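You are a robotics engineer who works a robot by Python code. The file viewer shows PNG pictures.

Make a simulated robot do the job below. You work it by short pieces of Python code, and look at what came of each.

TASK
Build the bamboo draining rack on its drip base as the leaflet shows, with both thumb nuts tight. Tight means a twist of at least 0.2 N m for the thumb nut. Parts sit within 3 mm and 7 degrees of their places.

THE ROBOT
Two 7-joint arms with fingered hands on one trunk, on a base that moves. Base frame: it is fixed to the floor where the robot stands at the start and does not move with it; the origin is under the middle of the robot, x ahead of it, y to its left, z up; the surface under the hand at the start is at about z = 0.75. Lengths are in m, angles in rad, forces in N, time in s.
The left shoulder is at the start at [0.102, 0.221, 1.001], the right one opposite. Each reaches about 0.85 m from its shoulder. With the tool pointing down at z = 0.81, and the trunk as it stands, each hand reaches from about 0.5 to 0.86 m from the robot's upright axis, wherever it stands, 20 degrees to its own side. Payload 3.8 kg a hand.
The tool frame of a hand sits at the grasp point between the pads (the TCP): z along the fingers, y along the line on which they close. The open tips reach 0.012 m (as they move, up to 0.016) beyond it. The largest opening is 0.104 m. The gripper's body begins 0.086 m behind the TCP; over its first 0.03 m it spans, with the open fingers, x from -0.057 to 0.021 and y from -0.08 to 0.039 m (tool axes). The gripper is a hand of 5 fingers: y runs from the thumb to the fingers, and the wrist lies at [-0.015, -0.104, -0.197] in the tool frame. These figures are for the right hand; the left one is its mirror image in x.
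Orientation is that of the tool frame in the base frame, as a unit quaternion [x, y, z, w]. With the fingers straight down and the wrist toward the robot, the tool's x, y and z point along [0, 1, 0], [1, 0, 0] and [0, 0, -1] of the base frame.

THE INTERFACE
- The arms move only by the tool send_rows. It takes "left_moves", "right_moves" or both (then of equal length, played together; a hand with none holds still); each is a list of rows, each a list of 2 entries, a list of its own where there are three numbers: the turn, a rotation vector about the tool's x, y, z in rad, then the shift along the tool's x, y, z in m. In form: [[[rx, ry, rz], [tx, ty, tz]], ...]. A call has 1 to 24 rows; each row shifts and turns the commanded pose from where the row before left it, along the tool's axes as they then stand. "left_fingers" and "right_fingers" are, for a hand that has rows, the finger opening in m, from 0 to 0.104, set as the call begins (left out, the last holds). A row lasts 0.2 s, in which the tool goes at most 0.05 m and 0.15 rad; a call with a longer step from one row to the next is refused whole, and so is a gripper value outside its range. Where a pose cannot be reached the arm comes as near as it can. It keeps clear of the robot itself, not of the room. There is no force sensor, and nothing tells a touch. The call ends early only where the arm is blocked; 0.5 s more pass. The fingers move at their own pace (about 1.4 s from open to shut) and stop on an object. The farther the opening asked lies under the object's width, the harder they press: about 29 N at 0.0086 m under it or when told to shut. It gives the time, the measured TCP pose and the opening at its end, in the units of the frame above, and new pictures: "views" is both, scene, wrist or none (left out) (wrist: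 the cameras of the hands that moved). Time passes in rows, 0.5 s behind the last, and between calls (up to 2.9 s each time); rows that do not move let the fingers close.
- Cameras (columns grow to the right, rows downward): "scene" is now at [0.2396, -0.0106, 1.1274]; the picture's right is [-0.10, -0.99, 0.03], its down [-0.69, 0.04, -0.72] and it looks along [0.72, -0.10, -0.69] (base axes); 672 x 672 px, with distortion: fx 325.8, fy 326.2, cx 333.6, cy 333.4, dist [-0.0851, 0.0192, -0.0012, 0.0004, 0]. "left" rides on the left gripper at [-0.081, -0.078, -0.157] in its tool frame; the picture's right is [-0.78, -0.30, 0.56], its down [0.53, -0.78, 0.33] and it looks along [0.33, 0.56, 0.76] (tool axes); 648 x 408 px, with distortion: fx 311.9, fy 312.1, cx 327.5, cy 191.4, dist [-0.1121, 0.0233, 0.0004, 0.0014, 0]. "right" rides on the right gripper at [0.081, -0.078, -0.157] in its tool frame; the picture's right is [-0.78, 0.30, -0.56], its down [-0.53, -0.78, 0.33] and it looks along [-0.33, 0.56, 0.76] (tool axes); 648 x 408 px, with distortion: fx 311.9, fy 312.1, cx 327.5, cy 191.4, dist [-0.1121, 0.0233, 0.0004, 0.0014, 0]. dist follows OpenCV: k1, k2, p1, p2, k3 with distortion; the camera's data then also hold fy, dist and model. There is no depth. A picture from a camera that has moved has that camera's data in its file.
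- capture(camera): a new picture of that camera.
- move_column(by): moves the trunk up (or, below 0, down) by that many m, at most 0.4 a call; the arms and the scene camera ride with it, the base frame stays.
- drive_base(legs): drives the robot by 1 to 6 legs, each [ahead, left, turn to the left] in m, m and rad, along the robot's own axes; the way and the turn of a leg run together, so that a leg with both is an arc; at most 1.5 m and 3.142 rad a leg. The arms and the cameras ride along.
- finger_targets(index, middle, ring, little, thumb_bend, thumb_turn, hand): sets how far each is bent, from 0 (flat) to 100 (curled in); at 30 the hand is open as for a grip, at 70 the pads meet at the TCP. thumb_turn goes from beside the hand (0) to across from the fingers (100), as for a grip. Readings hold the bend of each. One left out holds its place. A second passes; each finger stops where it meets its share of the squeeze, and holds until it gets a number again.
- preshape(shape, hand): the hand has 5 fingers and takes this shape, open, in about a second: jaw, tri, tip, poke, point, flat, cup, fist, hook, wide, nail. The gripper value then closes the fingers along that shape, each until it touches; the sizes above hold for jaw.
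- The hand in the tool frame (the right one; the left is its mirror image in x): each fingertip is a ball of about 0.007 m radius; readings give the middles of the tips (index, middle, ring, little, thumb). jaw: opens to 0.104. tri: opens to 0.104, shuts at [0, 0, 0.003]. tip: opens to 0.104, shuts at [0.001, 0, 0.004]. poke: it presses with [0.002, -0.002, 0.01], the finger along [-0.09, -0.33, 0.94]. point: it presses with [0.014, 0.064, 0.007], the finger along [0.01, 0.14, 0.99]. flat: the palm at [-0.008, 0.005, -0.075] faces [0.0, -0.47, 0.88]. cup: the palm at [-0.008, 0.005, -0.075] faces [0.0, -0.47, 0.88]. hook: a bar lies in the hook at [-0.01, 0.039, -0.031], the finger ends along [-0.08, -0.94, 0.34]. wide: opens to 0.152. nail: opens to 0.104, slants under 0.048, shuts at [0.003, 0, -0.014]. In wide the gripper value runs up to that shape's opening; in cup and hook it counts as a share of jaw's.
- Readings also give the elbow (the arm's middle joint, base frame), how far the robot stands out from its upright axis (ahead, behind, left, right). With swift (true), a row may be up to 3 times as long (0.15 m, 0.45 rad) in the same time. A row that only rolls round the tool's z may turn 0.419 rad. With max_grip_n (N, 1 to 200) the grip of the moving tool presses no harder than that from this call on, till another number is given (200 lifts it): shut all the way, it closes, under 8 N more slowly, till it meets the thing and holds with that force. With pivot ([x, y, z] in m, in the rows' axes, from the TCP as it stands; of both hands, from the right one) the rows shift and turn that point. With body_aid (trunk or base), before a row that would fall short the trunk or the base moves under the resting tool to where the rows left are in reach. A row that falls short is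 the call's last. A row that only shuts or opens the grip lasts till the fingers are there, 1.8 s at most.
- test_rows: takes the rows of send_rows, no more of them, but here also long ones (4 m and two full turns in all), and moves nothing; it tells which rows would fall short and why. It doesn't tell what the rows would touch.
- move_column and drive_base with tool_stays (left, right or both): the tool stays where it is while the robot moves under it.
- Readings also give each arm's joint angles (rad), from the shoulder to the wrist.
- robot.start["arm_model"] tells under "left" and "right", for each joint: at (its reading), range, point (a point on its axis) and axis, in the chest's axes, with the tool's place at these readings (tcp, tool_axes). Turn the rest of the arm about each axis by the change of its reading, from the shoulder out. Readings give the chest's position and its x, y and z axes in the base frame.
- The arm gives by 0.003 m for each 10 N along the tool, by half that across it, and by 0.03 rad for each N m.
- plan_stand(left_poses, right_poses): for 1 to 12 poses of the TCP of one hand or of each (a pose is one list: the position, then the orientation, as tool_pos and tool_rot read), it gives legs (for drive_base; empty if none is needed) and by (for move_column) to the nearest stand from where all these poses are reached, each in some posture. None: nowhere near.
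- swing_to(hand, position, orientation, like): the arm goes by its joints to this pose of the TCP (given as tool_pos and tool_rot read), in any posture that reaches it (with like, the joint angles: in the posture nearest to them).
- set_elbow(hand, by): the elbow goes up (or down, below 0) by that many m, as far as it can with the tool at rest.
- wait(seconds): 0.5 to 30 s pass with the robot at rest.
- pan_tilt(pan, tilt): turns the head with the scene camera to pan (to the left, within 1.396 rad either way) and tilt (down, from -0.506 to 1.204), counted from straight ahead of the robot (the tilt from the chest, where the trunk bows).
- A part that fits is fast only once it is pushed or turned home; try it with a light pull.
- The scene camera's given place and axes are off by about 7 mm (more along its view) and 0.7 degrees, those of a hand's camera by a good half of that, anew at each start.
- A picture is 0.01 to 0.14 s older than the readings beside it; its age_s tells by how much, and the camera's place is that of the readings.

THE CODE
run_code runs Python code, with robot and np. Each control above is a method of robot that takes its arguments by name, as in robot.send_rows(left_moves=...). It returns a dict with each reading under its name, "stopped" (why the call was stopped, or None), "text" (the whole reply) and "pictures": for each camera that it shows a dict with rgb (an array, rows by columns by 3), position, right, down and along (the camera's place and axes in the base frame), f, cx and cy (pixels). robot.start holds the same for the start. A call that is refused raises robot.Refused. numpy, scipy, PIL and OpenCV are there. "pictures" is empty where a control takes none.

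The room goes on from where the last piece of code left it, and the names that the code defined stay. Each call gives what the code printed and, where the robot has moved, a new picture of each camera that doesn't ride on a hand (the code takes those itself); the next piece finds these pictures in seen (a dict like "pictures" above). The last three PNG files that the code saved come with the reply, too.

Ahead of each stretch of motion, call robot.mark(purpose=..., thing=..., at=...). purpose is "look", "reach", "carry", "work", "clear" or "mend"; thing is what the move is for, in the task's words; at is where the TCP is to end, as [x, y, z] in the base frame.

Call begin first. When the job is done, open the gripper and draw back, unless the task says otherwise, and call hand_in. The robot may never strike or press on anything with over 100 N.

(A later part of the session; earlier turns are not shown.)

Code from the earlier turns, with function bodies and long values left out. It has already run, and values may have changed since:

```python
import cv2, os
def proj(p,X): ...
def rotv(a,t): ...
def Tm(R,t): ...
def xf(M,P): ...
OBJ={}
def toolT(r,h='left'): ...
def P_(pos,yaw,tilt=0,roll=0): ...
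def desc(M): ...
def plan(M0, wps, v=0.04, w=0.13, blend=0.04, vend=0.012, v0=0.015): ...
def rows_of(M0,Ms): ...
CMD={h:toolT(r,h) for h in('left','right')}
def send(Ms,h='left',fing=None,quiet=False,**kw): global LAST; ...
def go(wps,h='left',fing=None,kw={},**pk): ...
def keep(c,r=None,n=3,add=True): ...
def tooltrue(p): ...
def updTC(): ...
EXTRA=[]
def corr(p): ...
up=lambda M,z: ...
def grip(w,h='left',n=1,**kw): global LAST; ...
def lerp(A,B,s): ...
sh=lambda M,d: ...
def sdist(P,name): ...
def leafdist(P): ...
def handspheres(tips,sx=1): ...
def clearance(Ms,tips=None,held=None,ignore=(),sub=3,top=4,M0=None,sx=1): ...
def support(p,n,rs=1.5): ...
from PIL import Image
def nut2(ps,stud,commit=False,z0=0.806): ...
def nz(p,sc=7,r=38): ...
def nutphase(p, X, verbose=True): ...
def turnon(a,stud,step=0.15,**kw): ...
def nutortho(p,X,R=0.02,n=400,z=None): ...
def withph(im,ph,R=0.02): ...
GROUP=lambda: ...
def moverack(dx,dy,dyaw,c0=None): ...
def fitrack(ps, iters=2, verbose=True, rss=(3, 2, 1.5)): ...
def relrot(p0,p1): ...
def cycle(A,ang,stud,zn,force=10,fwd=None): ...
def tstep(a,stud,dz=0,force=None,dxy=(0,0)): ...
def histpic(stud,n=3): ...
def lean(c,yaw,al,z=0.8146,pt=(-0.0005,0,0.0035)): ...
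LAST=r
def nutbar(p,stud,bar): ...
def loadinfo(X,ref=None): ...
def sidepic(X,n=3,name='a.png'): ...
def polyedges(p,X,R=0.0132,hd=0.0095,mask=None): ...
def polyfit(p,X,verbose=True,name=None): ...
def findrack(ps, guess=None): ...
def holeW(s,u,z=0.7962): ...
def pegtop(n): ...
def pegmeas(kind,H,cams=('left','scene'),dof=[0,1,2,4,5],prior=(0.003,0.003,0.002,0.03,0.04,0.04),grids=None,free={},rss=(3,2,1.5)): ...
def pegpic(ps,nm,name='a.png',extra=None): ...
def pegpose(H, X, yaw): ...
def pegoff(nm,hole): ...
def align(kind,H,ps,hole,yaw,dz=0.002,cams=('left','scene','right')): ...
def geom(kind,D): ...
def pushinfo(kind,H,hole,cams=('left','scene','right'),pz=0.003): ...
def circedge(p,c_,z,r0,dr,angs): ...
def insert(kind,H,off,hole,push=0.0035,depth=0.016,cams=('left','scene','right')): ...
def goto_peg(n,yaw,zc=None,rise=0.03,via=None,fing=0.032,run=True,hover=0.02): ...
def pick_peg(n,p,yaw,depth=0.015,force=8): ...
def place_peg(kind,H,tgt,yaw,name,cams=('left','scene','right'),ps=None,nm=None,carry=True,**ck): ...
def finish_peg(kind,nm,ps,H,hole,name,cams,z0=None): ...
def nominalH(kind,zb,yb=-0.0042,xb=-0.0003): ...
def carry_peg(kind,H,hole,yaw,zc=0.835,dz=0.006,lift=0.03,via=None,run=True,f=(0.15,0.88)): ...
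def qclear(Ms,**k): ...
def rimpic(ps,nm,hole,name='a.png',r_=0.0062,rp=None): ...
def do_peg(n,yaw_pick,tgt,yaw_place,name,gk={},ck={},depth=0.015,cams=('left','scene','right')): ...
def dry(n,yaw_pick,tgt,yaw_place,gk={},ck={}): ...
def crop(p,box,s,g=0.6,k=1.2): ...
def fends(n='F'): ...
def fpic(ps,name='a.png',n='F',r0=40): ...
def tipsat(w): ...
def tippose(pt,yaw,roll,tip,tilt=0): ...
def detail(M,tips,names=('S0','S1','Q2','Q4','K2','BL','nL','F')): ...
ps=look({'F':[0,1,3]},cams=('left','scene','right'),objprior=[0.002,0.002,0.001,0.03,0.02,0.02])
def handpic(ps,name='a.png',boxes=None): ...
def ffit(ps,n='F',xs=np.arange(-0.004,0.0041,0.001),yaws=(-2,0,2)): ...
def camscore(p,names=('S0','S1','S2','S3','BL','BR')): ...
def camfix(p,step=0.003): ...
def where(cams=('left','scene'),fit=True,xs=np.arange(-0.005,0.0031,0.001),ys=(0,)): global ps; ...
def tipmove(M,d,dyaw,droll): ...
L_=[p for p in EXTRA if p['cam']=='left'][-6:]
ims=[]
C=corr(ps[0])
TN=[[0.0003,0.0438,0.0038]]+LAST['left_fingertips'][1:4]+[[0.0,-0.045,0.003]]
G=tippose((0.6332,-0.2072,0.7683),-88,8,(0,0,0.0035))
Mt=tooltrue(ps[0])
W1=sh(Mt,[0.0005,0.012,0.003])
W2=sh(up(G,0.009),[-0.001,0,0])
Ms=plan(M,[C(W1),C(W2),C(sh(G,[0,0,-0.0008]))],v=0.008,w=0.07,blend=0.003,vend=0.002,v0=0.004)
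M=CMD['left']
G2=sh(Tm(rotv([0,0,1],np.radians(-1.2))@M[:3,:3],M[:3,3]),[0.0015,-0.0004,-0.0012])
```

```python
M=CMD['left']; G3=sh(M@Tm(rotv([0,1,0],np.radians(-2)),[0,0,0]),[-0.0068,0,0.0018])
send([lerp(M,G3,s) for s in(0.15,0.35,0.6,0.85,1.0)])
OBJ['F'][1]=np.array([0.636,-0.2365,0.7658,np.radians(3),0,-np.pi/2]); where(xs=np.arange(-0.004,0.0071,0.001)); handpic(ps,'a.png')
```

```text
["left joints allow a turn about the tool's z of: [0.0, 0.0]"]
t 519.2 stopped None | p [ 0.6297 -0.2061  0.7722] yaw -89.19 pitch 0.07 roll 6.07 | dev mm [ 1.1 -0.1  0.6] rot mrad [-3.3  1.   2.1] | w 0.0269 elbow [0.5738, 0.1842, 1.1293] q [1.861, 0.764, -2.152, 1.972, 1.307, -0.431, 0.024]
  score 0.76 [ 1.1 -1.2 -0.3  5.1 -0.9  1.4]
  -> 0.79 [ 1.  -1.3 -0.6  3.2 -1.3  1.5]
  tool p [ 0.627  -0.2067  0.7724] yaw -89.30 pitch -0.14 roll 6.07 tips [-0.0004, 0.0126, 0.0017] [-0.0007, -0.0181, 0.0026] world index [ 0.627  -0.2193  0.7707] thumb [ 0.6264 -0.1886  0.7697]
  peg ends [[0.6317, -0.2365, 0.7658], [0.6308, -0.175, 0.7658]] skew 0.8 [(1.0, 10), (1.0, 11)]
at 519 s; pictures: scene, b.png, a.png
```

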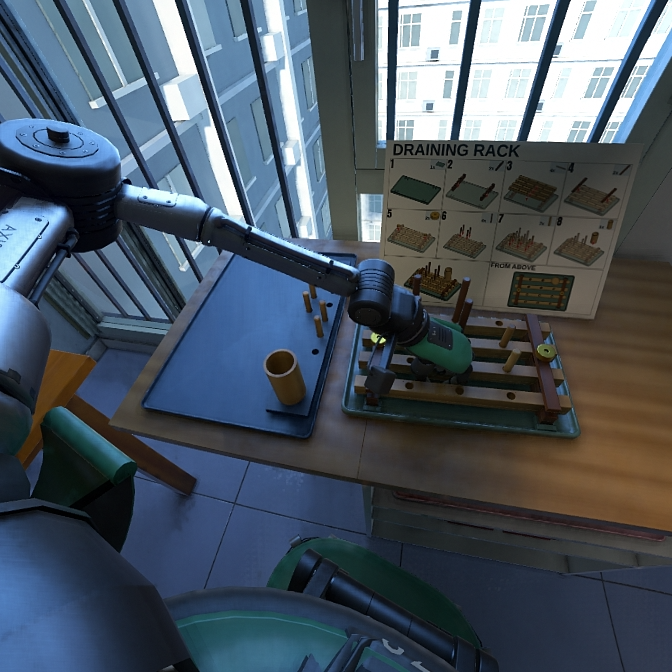

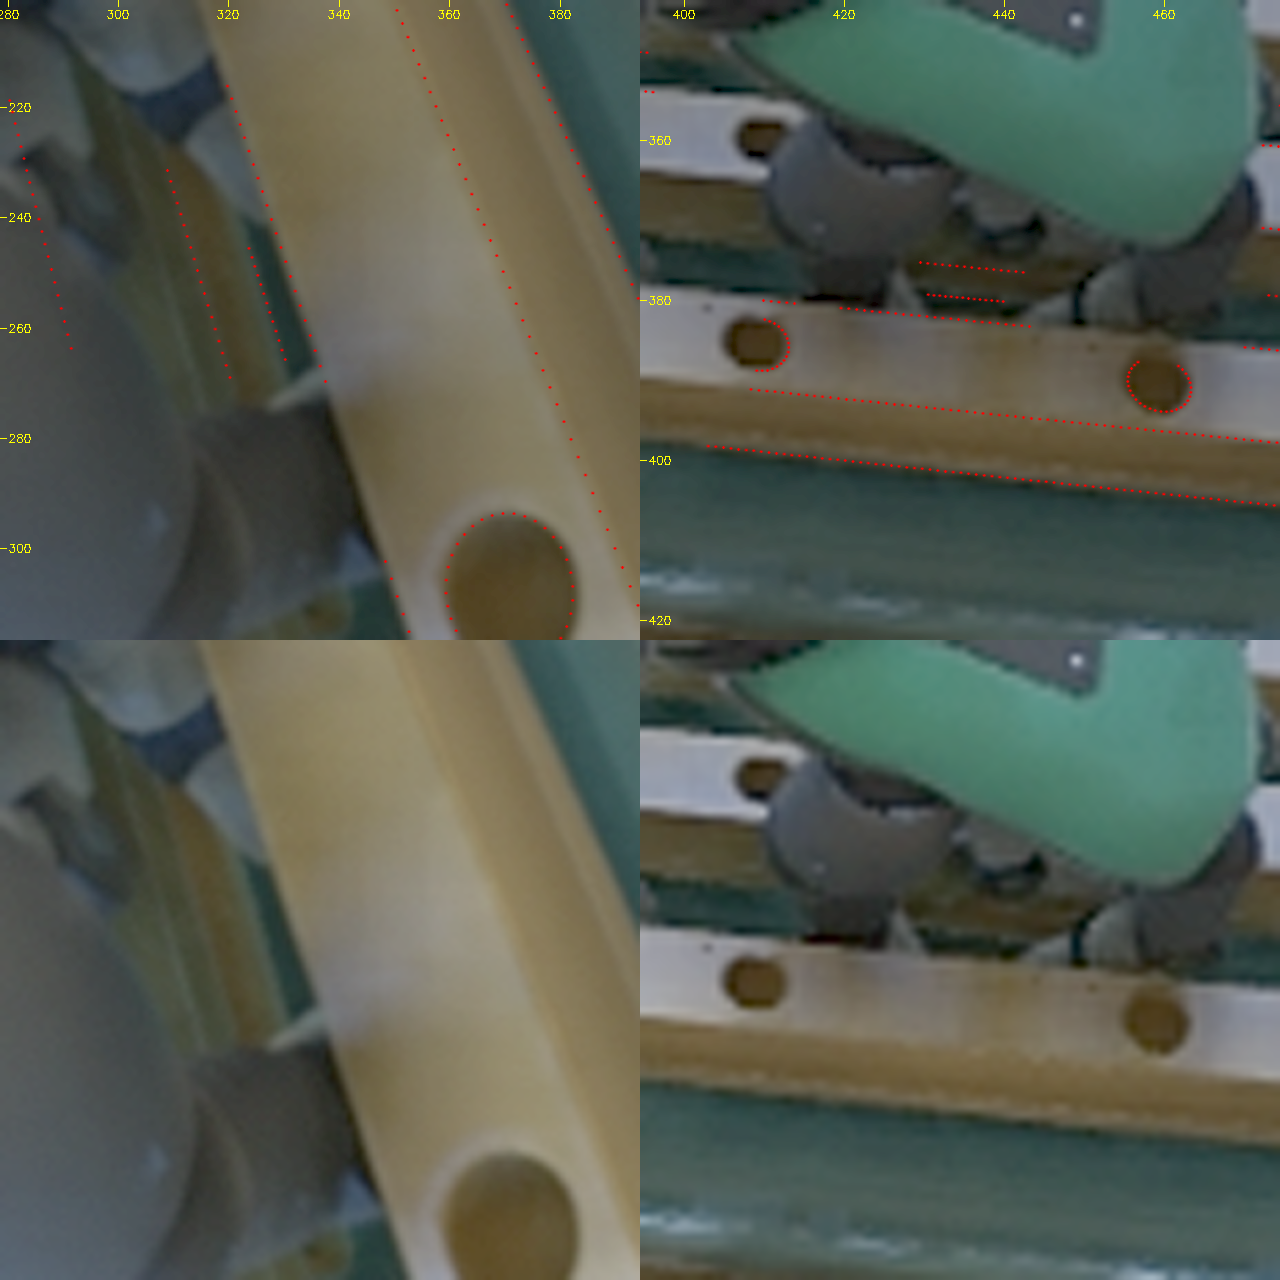

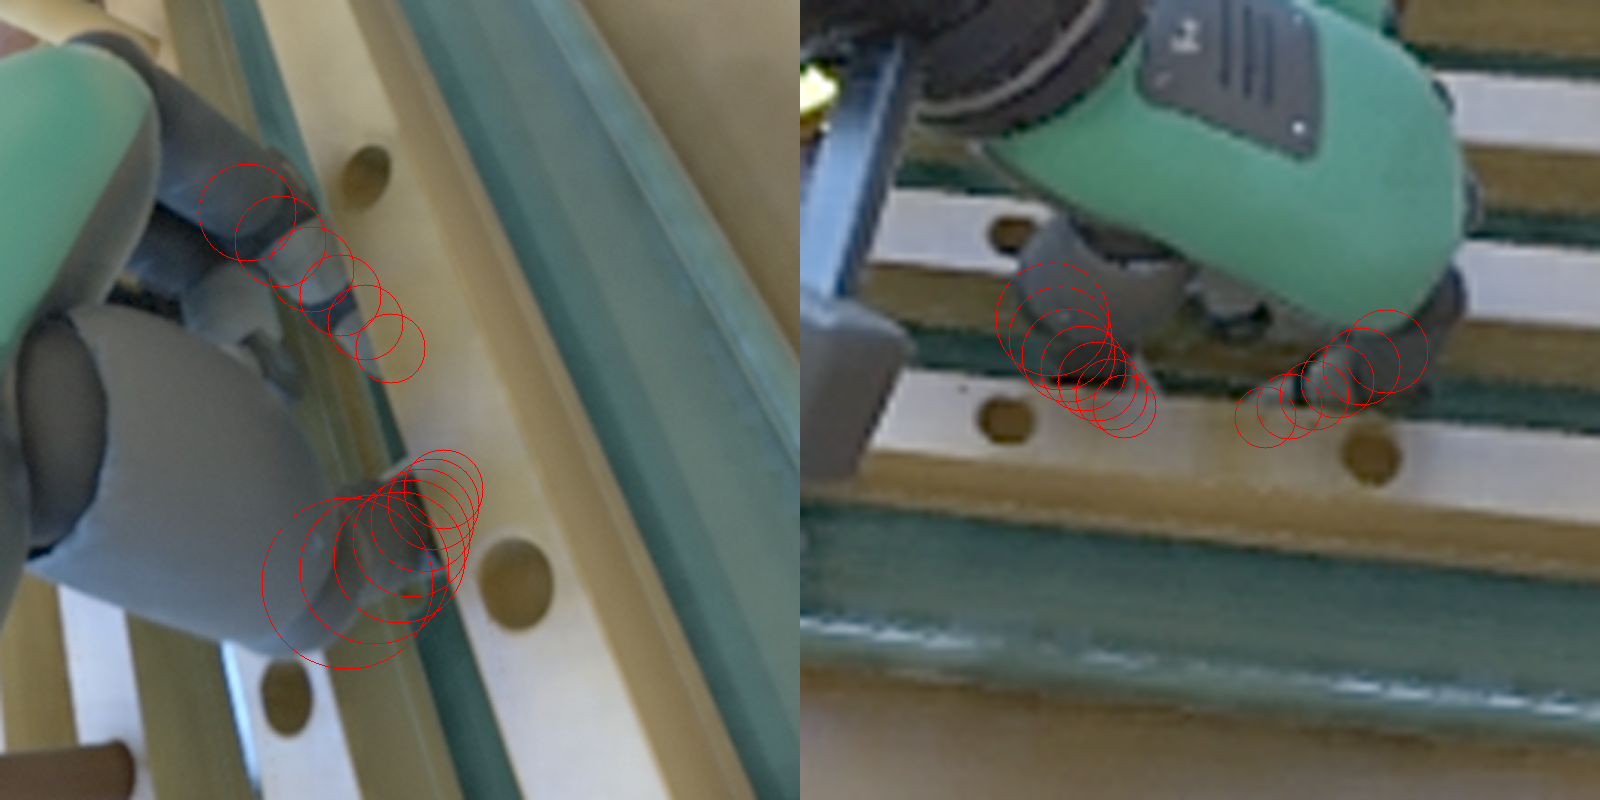

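```python
L_=[p for p in EXTRA if p['cam']=='left'][-3:]; S_=[p for p in EXTRA if p['cam']=='scene'][-3:]
ims=[]
for p in L_:
    im=crop(p,(290,190,380,330),7,0.45,1.35)
    for xx,col in[(0.636,(255,0,0)),(0.640,(0,255,0)),(0.644,(0,128,255))]:
        ys=np.arange(-0.245,-0.159,0.005); cam=np.array(p['position']); P=np.c_[xx+0*ys,ys,0.7658+0*ys]
        d=P-cam; n=np.cross(d,[0,1.,0]); n/=np.linalg.norm(n,axis=1)[:,None]; n*=np.sign(-n[:,:1]); P=P+0.0056*n
        for u in proj(p,P): cv2.circle(im,(int((u[0]-290+0.5)*7),int((u[1]-190+0.5)*7)),2,col,-1)
    ims.append(im)
Image.fromarray(np.hstack(ims)).save('a.png')
pr=keep('right',add=False,n=8); Image.fromarray(crop(pr,(0,140,100,240),9,0.5,1.3)).save('b.png')
```

```text
at 519 s; pictures: a.png, b.png
```

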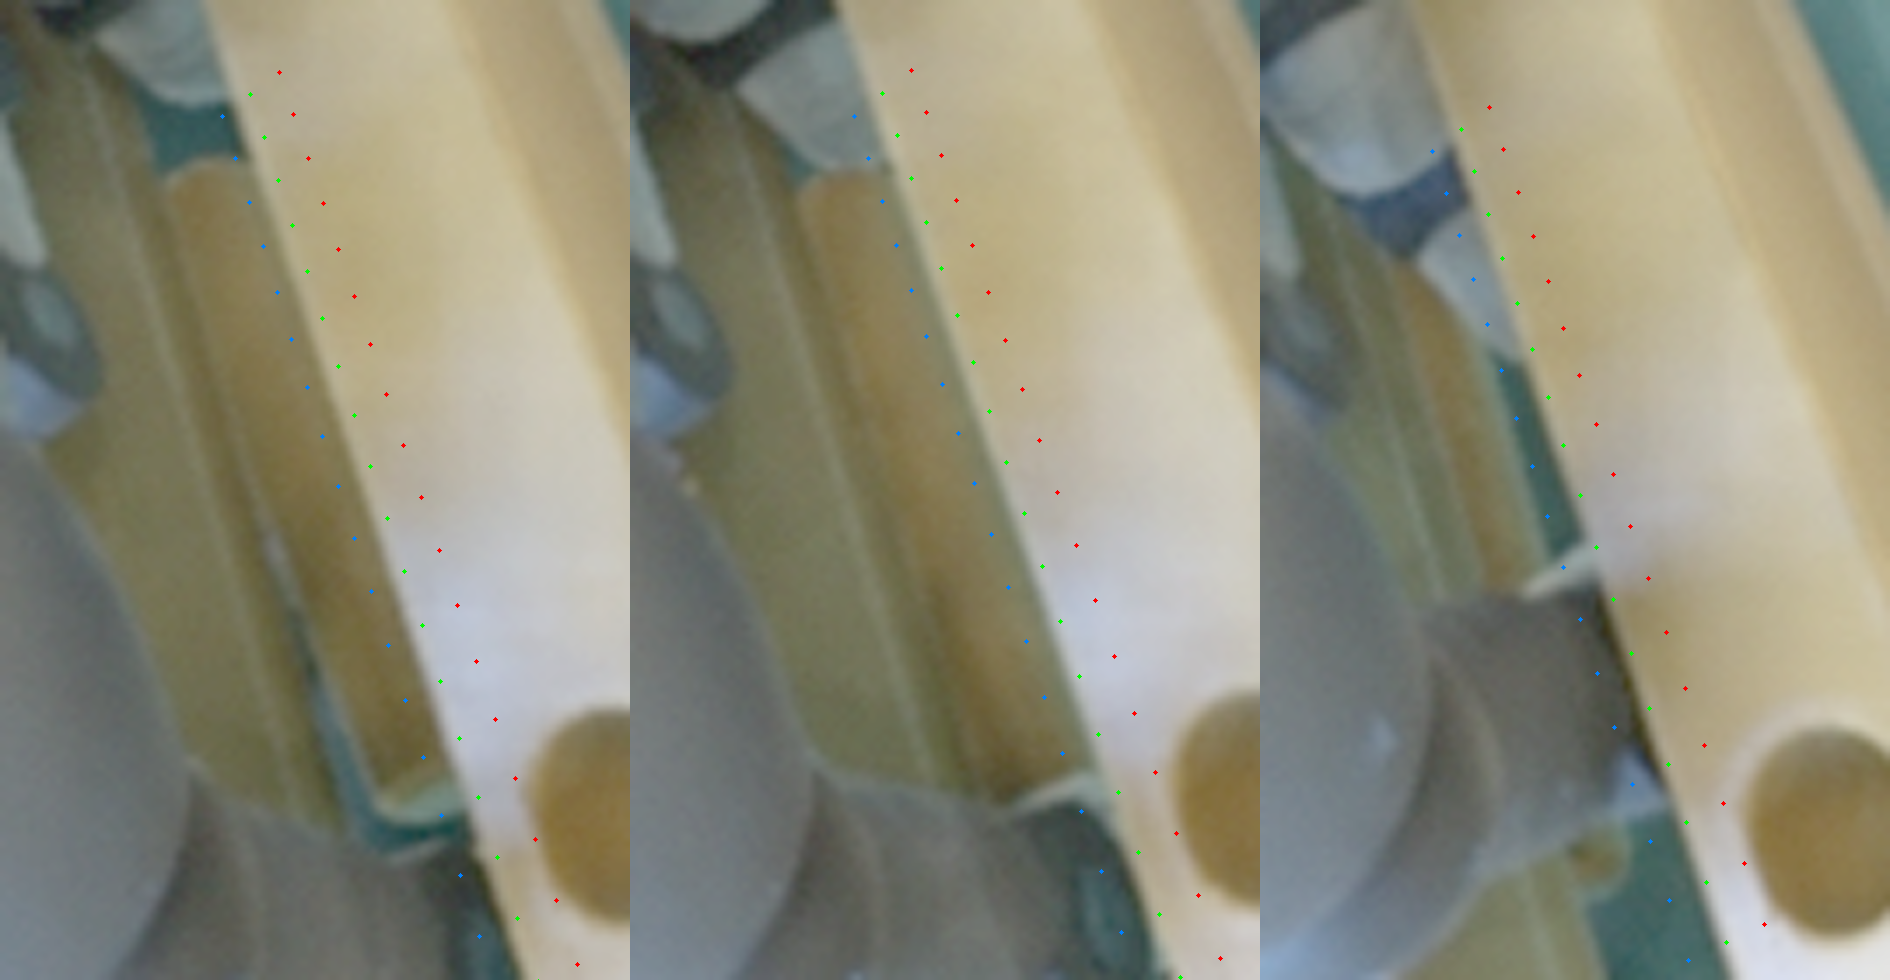

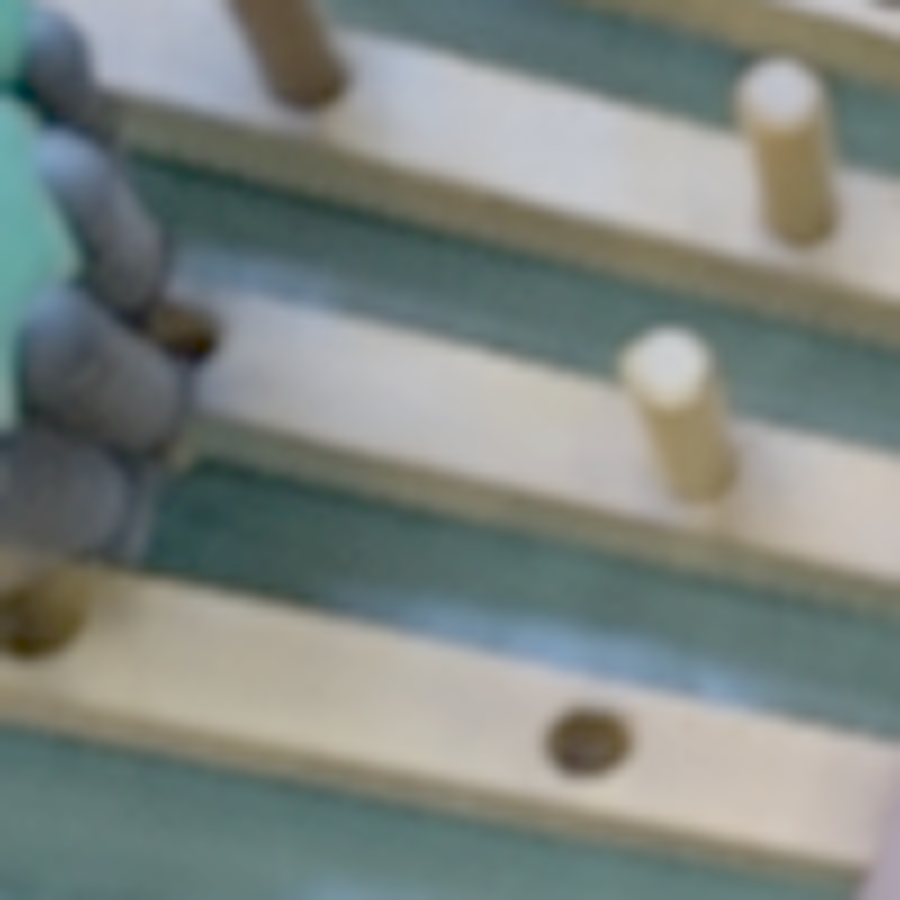

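```python
print(CMD.keys(), LAST['right_shape'], LAST['right_fingertips'], LAST['right_grip_width'], np.round(LAST['right_joint angles'],2))
print(desc(toolT(LAST,'right')), desc(CMD['right']) if 'right' in CMD else None)
OBJ['F'][1]=np.array([0.6437,-0.2275,0.7658,np.radians(-2),0,-np.pi/2])
def jawR(w):
    s=(w/0.104); o=np.array([[0.006,0.059,0.003],[-0.011,0.059,0.004],[-0.028,0.06,0],[-0.043,0.057,-0.019],[0,-0.06,0.002]]); c=np.array([[0.006,0.007,0.004],[-0.011,0.007,0.004],[-0.027,0.008,0],[-0.042,0.01,-0.012],[0,-0.008,0.003]])
    return (c+(o-c)*s).tolist()
def detailR(M,tips,names=('S2','S3','Q1','Q2','K1','K2','BR','nR','RR')):
    Pn,Rd,tg=handspheres(tips,-1); P=xf(M,Pn); tg=np.array(tg); out=[]
    for n in names:
        d=sdist(P,n)-Rd
        for t in sorted(set(tg)):
            m=d[tg==t].min()
            if m<0.02: out.append('%s/%s %.1f'%(n,t,m*1000))
    print('   ',desc(M),'|',', '.join(out),'leaf %.0f'%((leafdist(P)-Rd).min()*1000))
for y in(-0.272,-0.278,-0.284):
    for tilt in(0,-8):
        G=P_((0.7498,y,0.789),0.7,tilt); detailR(G,jawR(0.03))
Mr=toolT(LAST,'right') if 'right' not in CMD else CMD['right']
G=P_((0.7498,-0.278,0.789),0.7,0)
print(robot.test_rows(right_moves=rows_of(Mr,[P_((0.70,-0.32,0.95),5),up(G,0.06),G,sh(G,[0.01,0,0.01])]))['text'])
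```

```text
dict_keys(['left', 'right']) jaw [[0.0063, 0.0583, 0.0032], [-0.011, 0.0593, 0.0034], [-0.0282, 0.0594, 0.0003], [-0.0434, 0.0571, -0.0187], [0.0, -0.06, 0.0018]] 0.1037 [ 0.15  2.16  0.55  1.95  1.94 -1.23  0.66]
p [ 0.5461 -0.514   1.1729] yaw -16.99 pitch 0.16 roll -0.02 p [ 0.547  -0.5134  1.1739] yaw -16.99 pitch 0.09 roll 0.07
    p [ 0.7498 -0.272   0.789 ] yaw 0.70 pitch 0.00 roll 0.00 | S2/th 0.4, S3/f0 6.3, S3/f1 6.3, S3/f2 7.4, S3/f3 9.6, S3/th 4.0, Q1/f0 19.9, Q1/palm 13.1, Q2/th 12.0, K1/th 17.2 leaf 45
    p [ 0.7498 -0.272   0.789 ] yaw 0.70 pitch 8.00 roll 0.00 | S2/th 4.0, S3/f0 5.5, S3/f1 5.4, S3/f2 7.1, S3/f3 10.2, S3/th 4.1, Q1/palm 15.5, Q1/th 18.1, Q2/th 16.3 leaf 40
    p [ 0.7498 -0.278   0.789 ] yaw 0.70 pitch 0.00 roll 0.00 | S2/th 0.4, S3/f0 6.2, S3/f1 6.2, S3/f2 7.3, S3/f3 9.5, S3/th 4.1, Q1/palm 19.1, Q2/th 17.9, K1/th 11.4 leaf 45
    p [ 0.7498 -0.278   0.789 ] yaw 0.70 pitch 8.00 roll 0.00 | S2/th 4.0, S3/f0 5.4, S3/f1 5.4, S3/f2 7.0, S3/f3 10.1, S3/th 4.1, K1/th 15.5 leaf 40
    p [ 0.7498 -0.284   0.789 ] yaw 0.70 pitch 0.00 roll 0.00 | S2/th 0.3, S3/f0 6.1, S3/f1 6.1, S3/f2 7.2, S3/f3 9.5, S3/th 4.1, K1/th 5.7 leaf 45
    p [ 0.7498 -0.284   0.789 ] yaw 0.70 pitch 8.00 roll 0.00 | S2/th 3.9, S3/f0 5.3, S3/f1 5.3, S3/f2 6.9, S3/f3 10.1, S3/th 4.2, K1/th 10.6 leaf 40
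right hand would fall short: row 2, 3, 4 (row 2: joint 1, 2 at its end (1 is at the shoulder); short by 0.085 m and 0.052 rad; another posture of the arm reaches the last pose; with body_aid the robot looks for a place from which the rows are in reach)
right fingertips at the last pose, as now bent (base frame): [[0.816, -0.271, 0.796], [0.818, -0.288, 0.795], [0.818, -0.305, 0.799], [0.816, -0.32, 0.818], [0.7, -0.279, 0.797]]
at 519 s; pictures: scene
```

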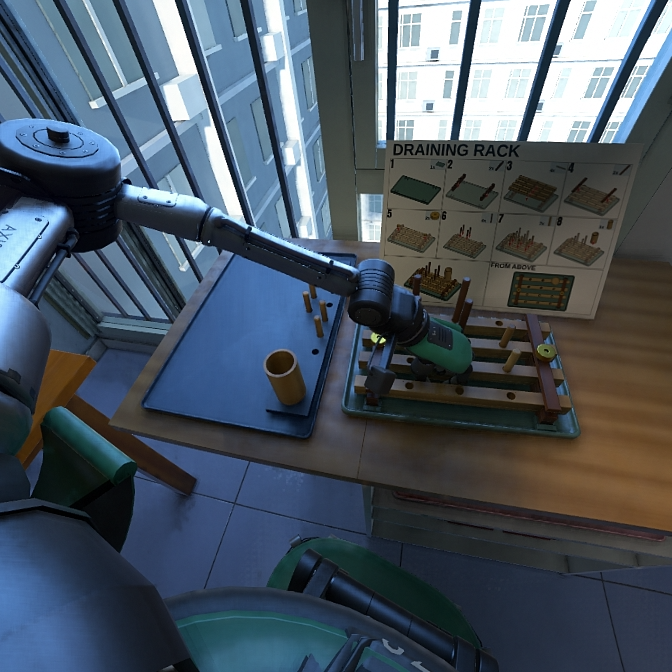

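```python
T30=tipsat(0.030); res=[]
for y in(-0.29,-0.30,-0.31,-0.32):
    for yaw in(-15,0,10):
        for tilt in(0,-10,-20):
            for roll in(0,10,20):
                G=P_((0.7498,y,0.789),yaw+0.7,tilt,roll); o=qclear([G,sh(G,[0.01,0,0.01]),up(G,0.05)],tips=T30,ignore=('S3','S2'),top=1)
                res.append((o[0][0],y,yaw,tilt,roll,o[0][1],o[0][2]))
res.sort(reverse=True)
for r_ in res[:22]:
    G=P_((0.7498,r_[1],0.789),r_[2]+0.7,r_[3],r_[4])
    t=robot.test_rows(left_moves=rows_of(CMD['left'],[up(CMD['left'],0.1),P_((0.68,-0.28,0.93),-45),up(G,0.12),G,sh(G,[0.01,0,0.01])]))['text'].split('\n')[0]
    print(r_,t[:150])
```

```text
(np.float64(11.9), -0.32, 10, -10, 20, 'base', 'f0') every row is in reach
(np.float64(10.4), -0.3, -15, -20, 0, 'base', 'f0') every row is in reach
(np.float64(10.3), -0.29, -15, -20, 0, 'base', 'f0') every row is in reach
(np.float64(10.3), -0.32, 10, 0, 20, 'BR', 'th') every row is in reach
(np.float64(10.3), -0.32, 10, -20, 10, 'base', 'f0') every row is in reach
(np.float64(10.3), -0.32, 10, -20, 0, 'K1', 'th') every row is in reach
(np.float64(10.2), -0.29, -15, -20, 10, 'base', 'f0') every row is in reach
(np.float64(10.2), -0.32, 10, -20, 20, 'base', 'f0') left hand would fall short: row 4, 5 (row 4: joint 2 at its end (1 is at the shoulder); short by 0.03 m and 0.0 rad; the last pose is in reach with th
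(np.float64(10.1), -0.32, 0, -20, 20, 'base', 'f0') left hand would fall short: row 5 (row 5: joint 2 at its end (1 is at the shoulder); short by 0.006 m and 0.0 rad; the last pose is in reach with the 
(np.float64(10.0), -0.29, 10, -20, 10, 'K1', 'th') every row is in reach
(np.float64(9.9), -0.29, 0, -20, 10, 'base', 'f0') every row is in reach
(np.float64(9.9), -0.32, 10, -10, 10, 'K1', 'th') every row is in reach
(np.float64(9.8), -0.31, 10, -20, 20, 'K1', 'th') left hand would fall short: row 5 (row 5: joint 2 at its end (1 is at the shoulder); short by 0.012 m and 0.0 rad; the last pose is in reach with the 
(np.float64(9.7), -0.29, 0, -20, 0, 'Q1', 'f3') every row is in reach
(np.float64(9.5), -0.32, 0, -20, 10, 'K1', 'th') every row is in reach
(np.float64(8.9), -0.29, 10, -20, 20, 'K1', 'th') every row is in reach
(np.float64(8.6), -0.3, 0, -20, 0, 'K1', 'th') every row is in reach
(np.float64(8.3), -0.31, 10, -20, 10, 'K1', 'th') every row is in reach
(np.float64(8.3), -0.31, -15, -20, 0, 'K1', 'th') every row is in reach
(np.float64(8.0), -0.32, 0, -20, 0, 'K1', 'th') every row is in reach
(np.float64(7.5), -0.3, 10, -20, 20, 'K1', 'th') every row is in reach
(np.float64(7.5), -0.32, 0, -10, 20, 'K1', 'th') every row is in reach
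at 519 s; pictures: scene
```

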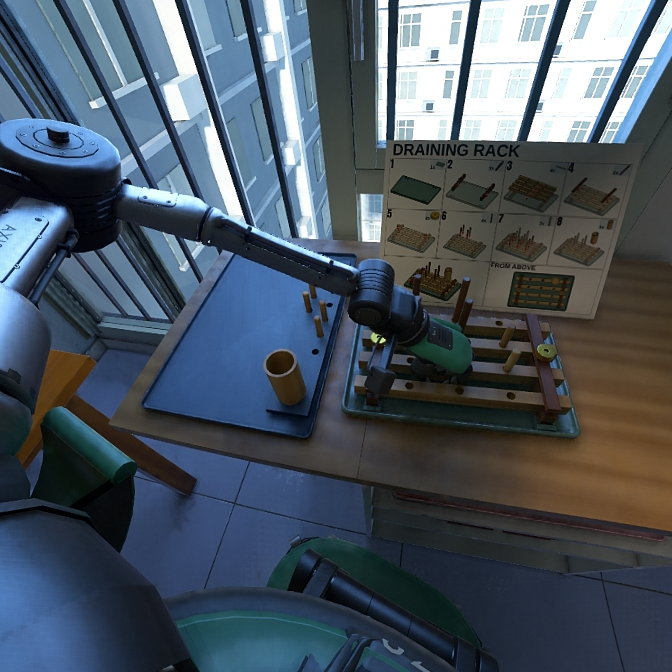

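```python
res=[]
for y in(-0.278,-0.283,-0.288):
    for yaw in(-8,-4,0):
        for tilt in(-12,-16,-20):
            for roll in(0,5,10,15):
                G=P_((0.7498,y,0.7865),yaw+0.7,tilt,roll); o=qclear([G,up(G,0.04),up(G,0.11)],tips=T30,ignore=('S3','S2','base'),top=1)
                res.append((float(o[0][0]),y,yaw,tilt,roll,o[0][1],o[0][2],float(o[1][0]),o[1][1]))
res.sort(reverse=True)
for r_ in res[:14]: print(r_)
print([r_ for r_ in res if r_[3]==-12][:3]); print([r_ for r_ in res if r_[3]==-16][:4])
```

```text
(15.0, -0.283, -8, -20, 10, 'K1', 'th', 16.7, 'Q1')
(15.0, -0.288, -8, -20, 5, 'K1', 'th', 16.7, 'Q1')
(14.4, -0.283, -4, -20, 10, 'K1', 'th', 14.7, 'Q1')
(14.0, -0.288, -4, -20, 5, 'K1', 'th', 14.5, 'Q1')
(13.8, -0.278, -8, -20, 15, 'K1', 'th', 16.8, 'Q1')
(13.5, -0.278, -4, -20, 15, 'K1', 'th', 14.9, 'Q1')
(13.2, -0.278, -8, -20, 10, 'Q1', 'f3', 17.9, 'K1')
(13.1, -0.278, 0, -20, 15, 'Q1', 'f3', 13.5, 'K1')
(13.1, -0.283, -8, -20, 5, 'Q1', 'f3', 18.5, 'K1')
(13.1, -0.288, -8, -20, 0, 'Q1', 'f3', 18.0, 'K1')
(12.7, -0.283, 0, -20, 10, 'Q1', 'f3', 13.7, 'K1')
(12.4, -0.288, 0, -20, 5, 'Q1', 'f3', 13.1, 'K1')
(12.3, -0.288, -8, -16, 5, 'K1', 'th', 14.1, 'Q1')
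(12.1, -0.288, -8, -20, 10, 'K1', 'th', 20.6, 'Q1')
[(8.9, -0.288, -8, -12, 5, 'K1', 'th', 11.7, 'Q1'), (8.0, -0.283, -8, -12, 10, 'K1', 'th', 11.5, 'Q1'), (7.5, -0.283, -8, -12, 5, 'Q1', 'f3', 12.5, 'K1')]
[(12.3, -0.288, -8, -16, 5, 'K1', 'th', 14.1, 'Q1'), (11.4, -0.283, -8, -16, 10, 'K1', 'th', 14.0, 'Q1'), (11.1, -0.288, -4, -16, 5, 'K1', 'th', 12.2, 'Q1'), (10.6, -0.283, -4, -16, 10, 'K1', 'th', 12.2, 'Q1')]
at 519 s; pictures: none, as the robot has not moved
```

```python
M=CMD['left']; GS=P_((0.7498,-0.284,0.7865),-2.3,-18,8)
wps=[up(M,0.04),P_((0.635,-0.225,0.865),-80,0,6),P_((0.68,-0.285,0.915),-35,-10,8),P_((0.738,-0.288,0.895),-6,-17,8),up(GS,0.06),sh(up(GS,0.028),[0,0.001,0])]
Ms=plan(M,wps,v=0.035,w=0.14,blend=0.015,vend=0.006,v0=0.008); print(len(Ms))
clearance(Ms[3:],tips=T30,top=6); print(robot.test_rows(left_moves=rows_of(M,Ms[:22]+[GS,sh(GS,[0.011,0,0.011])]))['text'].split('\n')[0])
detail(GS,T30,names=('S2','S3','Q1','Q2','K1','base','BR'))
```

```text
17
  clearance mm [(7.0, 'S3', 'f0', 1.0), (11.3, 'Q1', 'f3', 1.0), (18.0, 'K1', 'th', 1.0), (20.8, 'S2', 'th', 1.0), (25.9, 'Q2', 'f2', 0.05), (31.6, 'base', 'f0', 1.0)]
every row is in reach
    p [ 0.7498 -0.284   0.7865] yaw -2.30 pitch 18.00 roll 8.00 | S2/th 7.0, S3/f0 4.4, S3/th 3.8, base/f0 8.4
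at 519 s; pictures: scene
```

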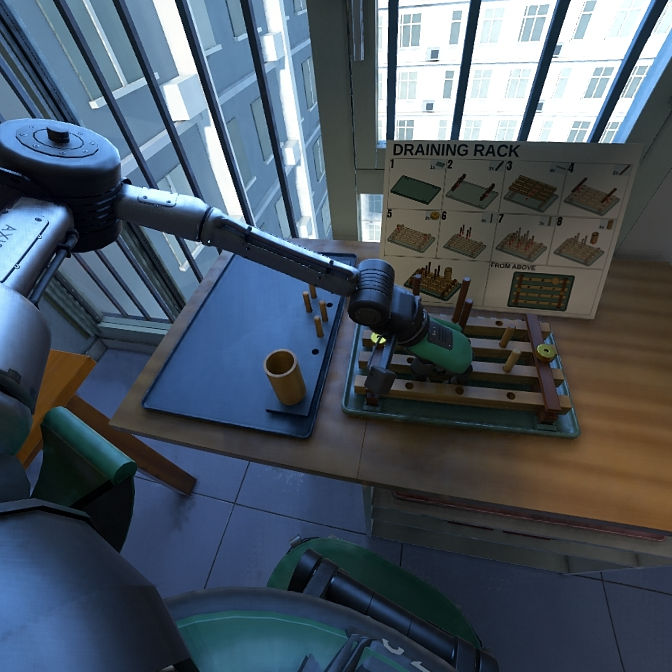

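```python
robot.mark(purpose='mend',thing='draining rack',at=[float(v) for v in GS[:3,3]])
send(Ms,fing=0.032)
where(cams=('left','scene','right'),fit=False)
print([(n,[support(p,n) for p in ps]) for n in('S0','S1','S3','base','RL','RR','Q1','K1')])
Image.fromarray(crop(ps[0],(0,0,648,408),2.2)).save('a.png'); Image.fromarray(crop(ps[1],(340,260,600,450),5)).save('c.png')
```

```text
["left joints allow a turn about the tool's z of: [1.571, -0.698]"]
t 523.9 stopped None | p [ 0.751  -0.2825  0.8147] yaw -2.36 pitch 18.04 roll 7.93 | dev mm [1.2 0.5 0.2] rot mrad [-1.2  0.7 -0.7] | w 0.0333 elbow [0.5837, -0.0072, 1.1403] q [1.847, 0.101, -2.023, 1.115, 1.499, -1.232, 1.255]
  score 0.75 [ 0.8  0.9  0.   4.2  0.  -1.6]
  -> 0.76 [ 0.7  0.9  0.   3.4 -0.4 -1.1]
  tool p [ 0.7502 -0.2842  0.8157] yaw -2.40 pitch 17.88 roll 7.84 tips [-0.0014, 0.0229, 0.0041] [-0.0007, -0.0246, 0.0029] world index [ 0.7706 -0.2859  0.8046] thumb [ 0.7259 -0.2835  0.8204]
[('S0', [(1.0, 14), (0.99, 534), (0.95, 291)]), ('S1', [(0.94, 215), (0.99, 505), (0.95, 297)]), ('S3', [(0.77, 227), (0.94, 386), (0.89, 285)]), ('base', [(0.41, 32), (0.82, 132), (0.65, 81)]), ('RL', [(0, 0), (0.8, 61), (0, 0)]), ('RR', [(0.65, 37), (0.81, 108), (0.57, 115)]), ('Q1', [(0, 0), (0.86, 112), (0.84, 76)]), ('K1', [(0.65, 84), (0.86, 84), (0.89, 84)])]
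at 524 s; pictures: scene, b.png, a.png, c.png
```

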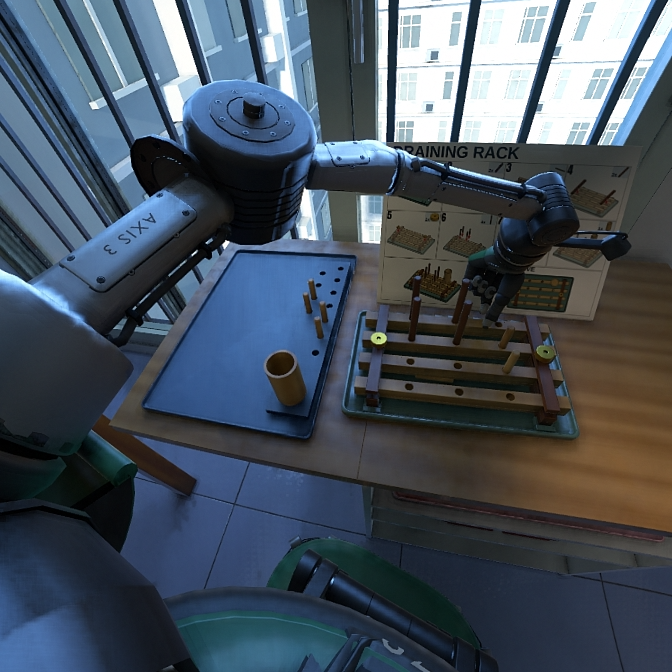

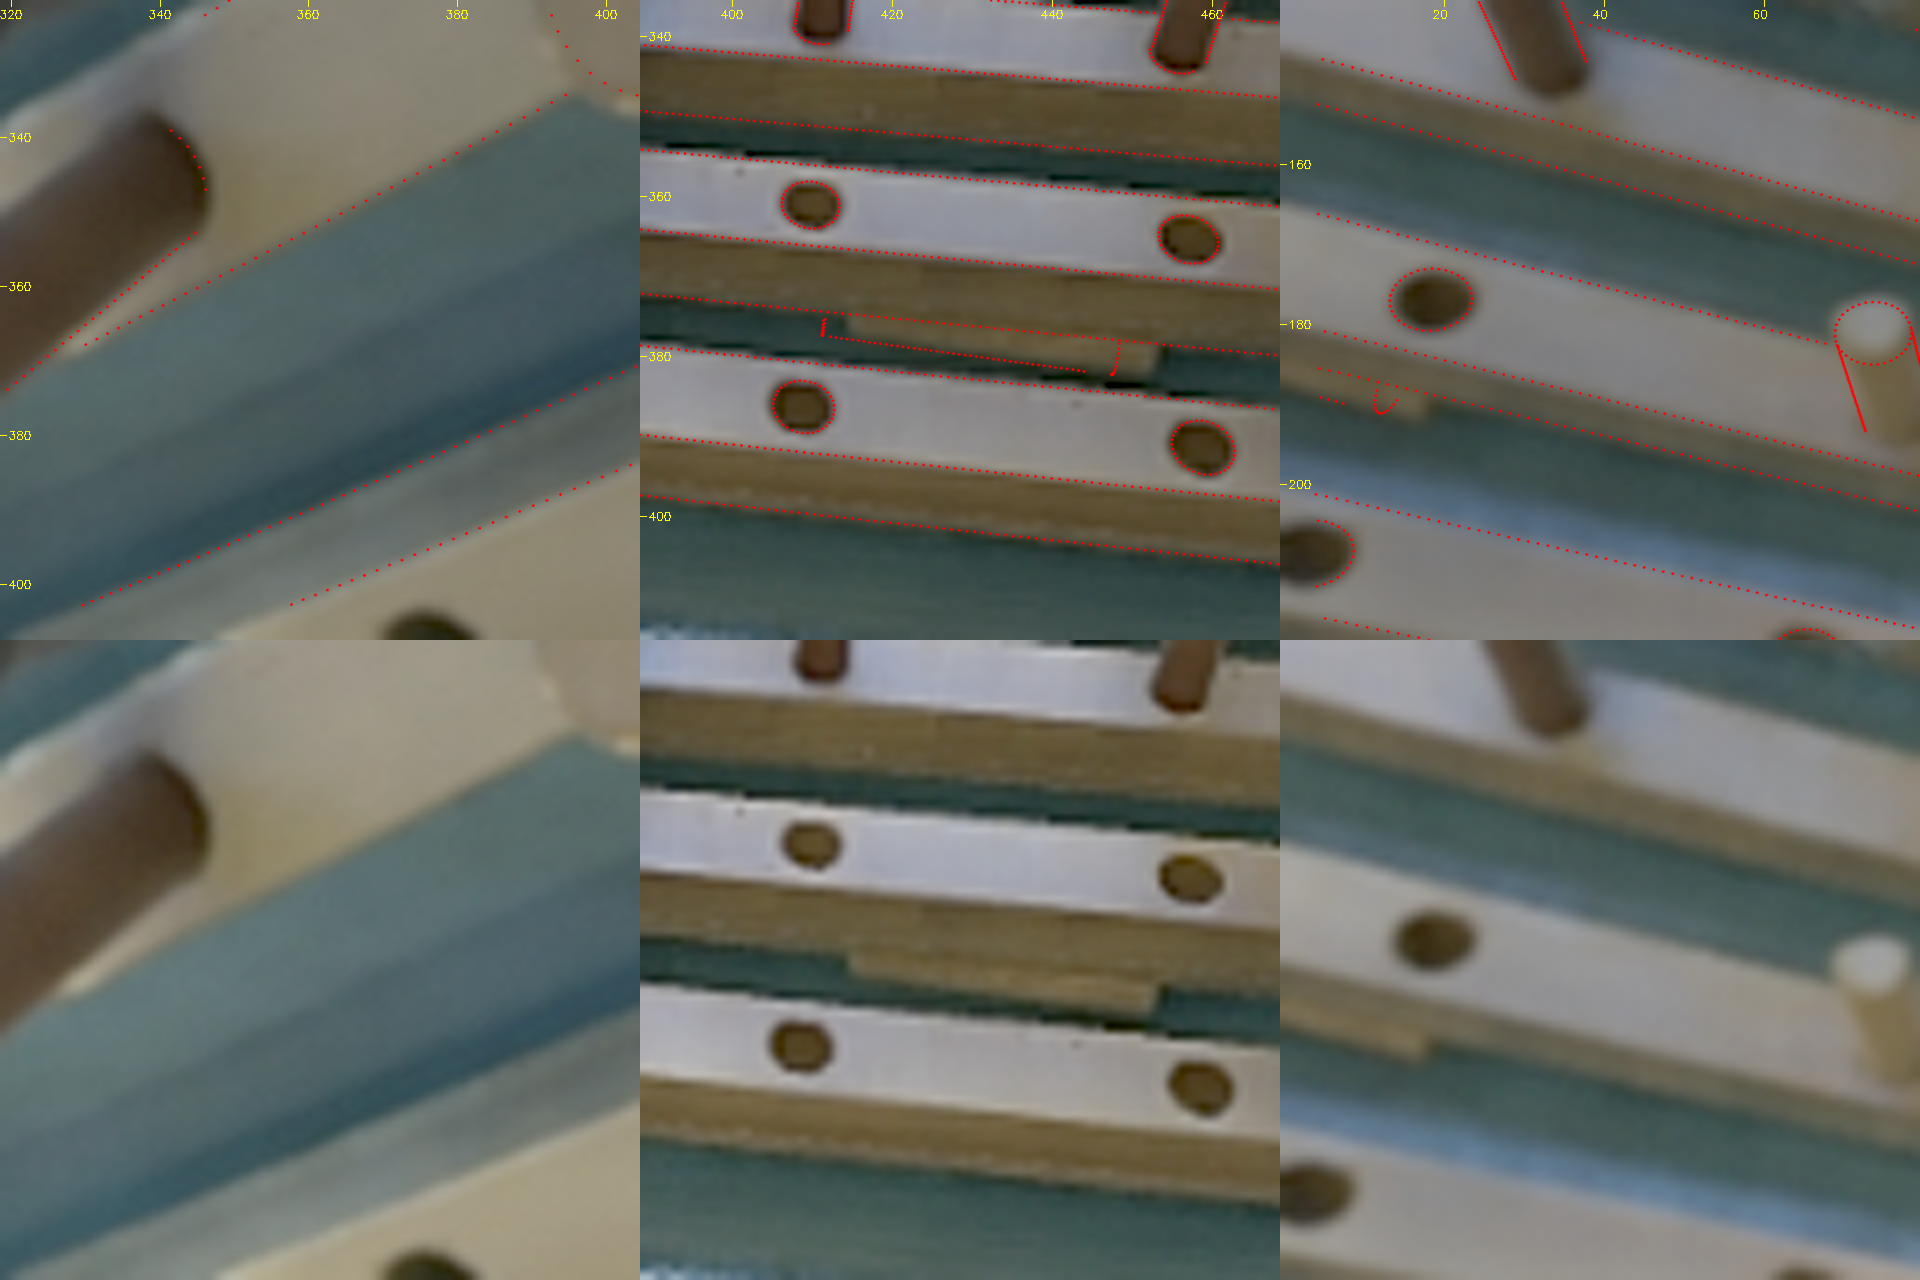

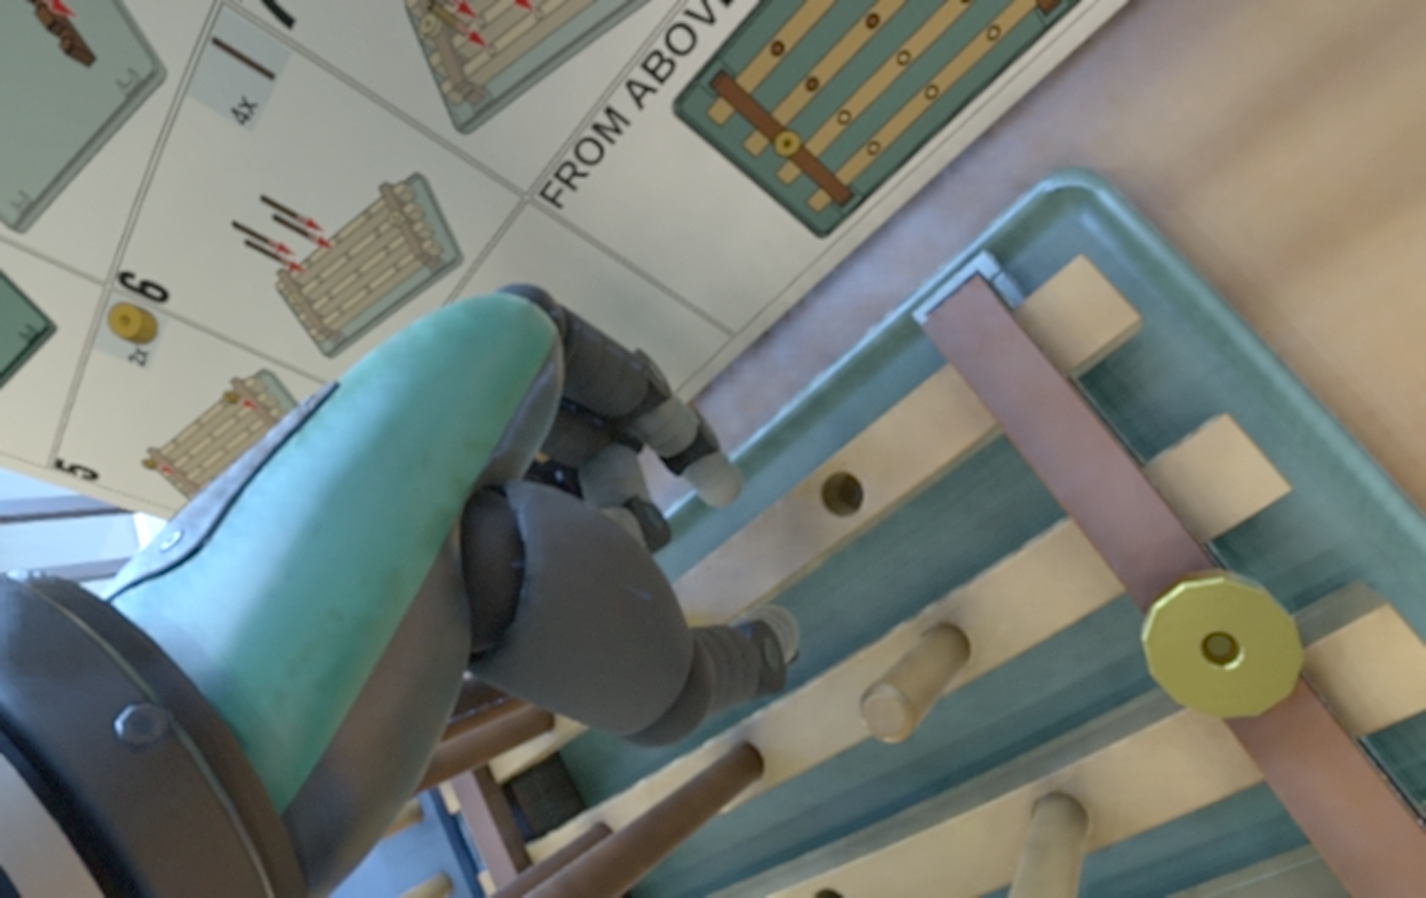

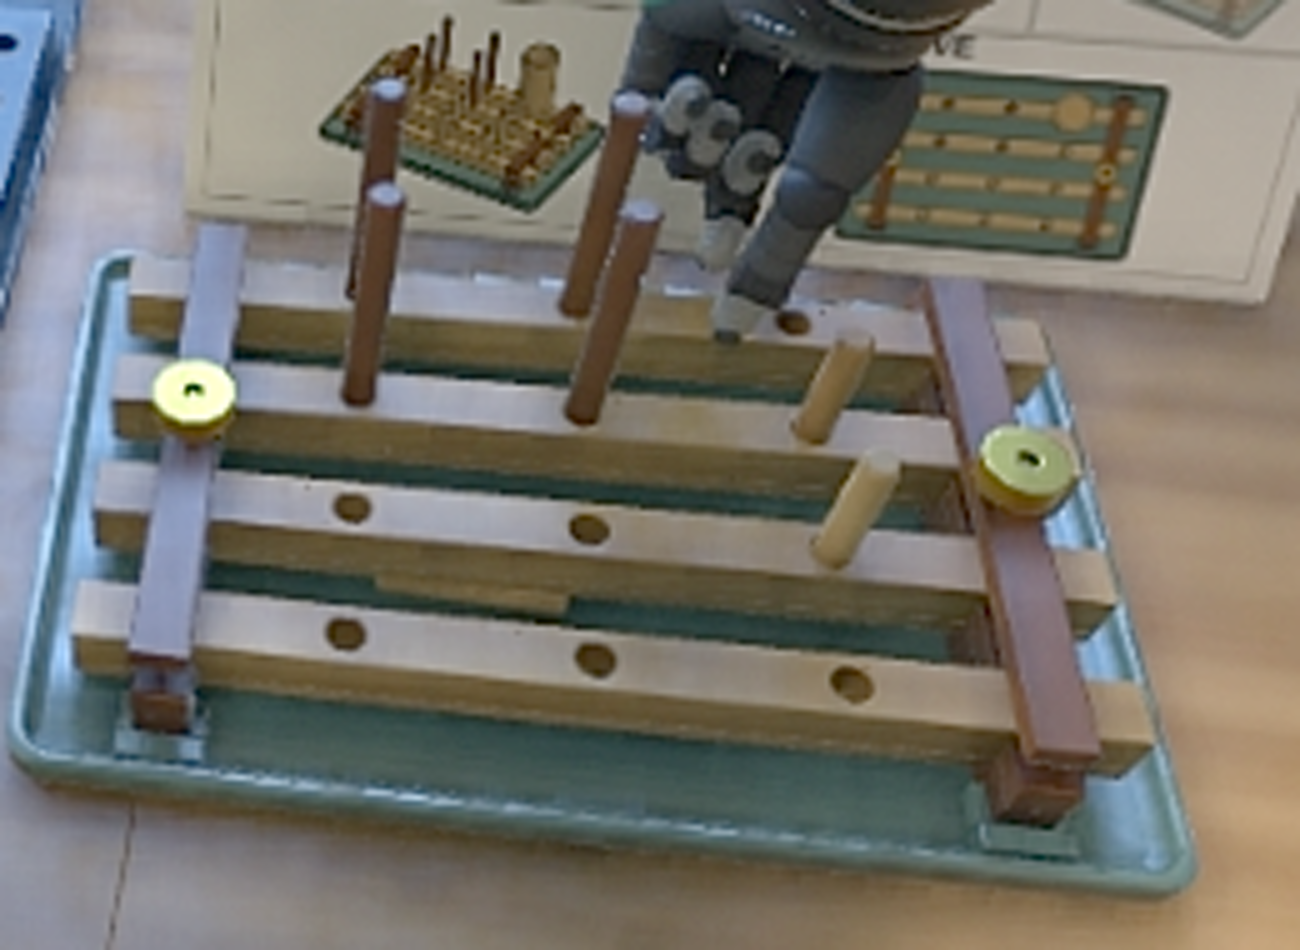

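```python
OBJ['F'][1]=np.array([0.6445,-0.2345,0.7658,np.radians(-2),0,-np.pi/2]); ffit(ps[1:],xs=(-0.001,0,0.001,0.002),yaws=(-1,0,1))
C=corr(ps[0]); G=C(sh(GS,[0.0003,0,-0.0008]))
go(G,v=0.012,vend=0.003,v0=0.006,kw=dict(quiet=True))
grip(0.0,max_grip_n=15); where(cams=('left','scene','right'),fit=False)
Image.fromarray(np.hstack([crop(ps[0],(250,170,430,350),4),crop(ps[1],(440,260,560,380),6)])).save('a.png')
```

```text
peg ends [[0.6443, -0.2347, 0.7658], [0.6471, -0.1733, 0.7658]] skew -2.6 [(0.86, 51), (0.67, 18)]
["left joints allow a turn about the tool's z of: [1.571, -0.698]"]
t 526.6 stopped None | p [ 0.7526 -0.2822  0.7858] yaw -2.25 pitch 18.02 roll 8.10 | dev mm [2.9 0.6 1.3] rot mrad [-1.1 -1.7 -0.5] | w 0.0173 elbow [0.5833, -0.014, 1.1181] q [1.787, 0.084, -2.037, 1.079, 1.461, -1.196, 1.265]
[[-0.0011, 0.0134, 0.0038], [0.008, -0.0042, -0.0506], [0.0251, -0.0072, -0.0603], [0.0359, -0.0075, -0.0644], [-0.0005, -0.0164, 0.003]]
  score 0.64 [ 1.2  1.8 -0.6  1.6  1.   2.6]
  -> 0.74 [ 1.1  2.4 -0.2  2.9 -1.  -0.5]
  tool p [ 0.7502 -0.2835  0.7858] yaw -2.31 pitch 17.76 roll 7.91 tips [-0.0011, 0.0134, 0.0038] [-0.0005, -0.0164, 0.003] world index [ 0.7617 -0.2845  0.778 ] thumb [ 0.7336 -0.2829  0.7879]
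at 527 s; pictures: scene, b.png, a.png
```

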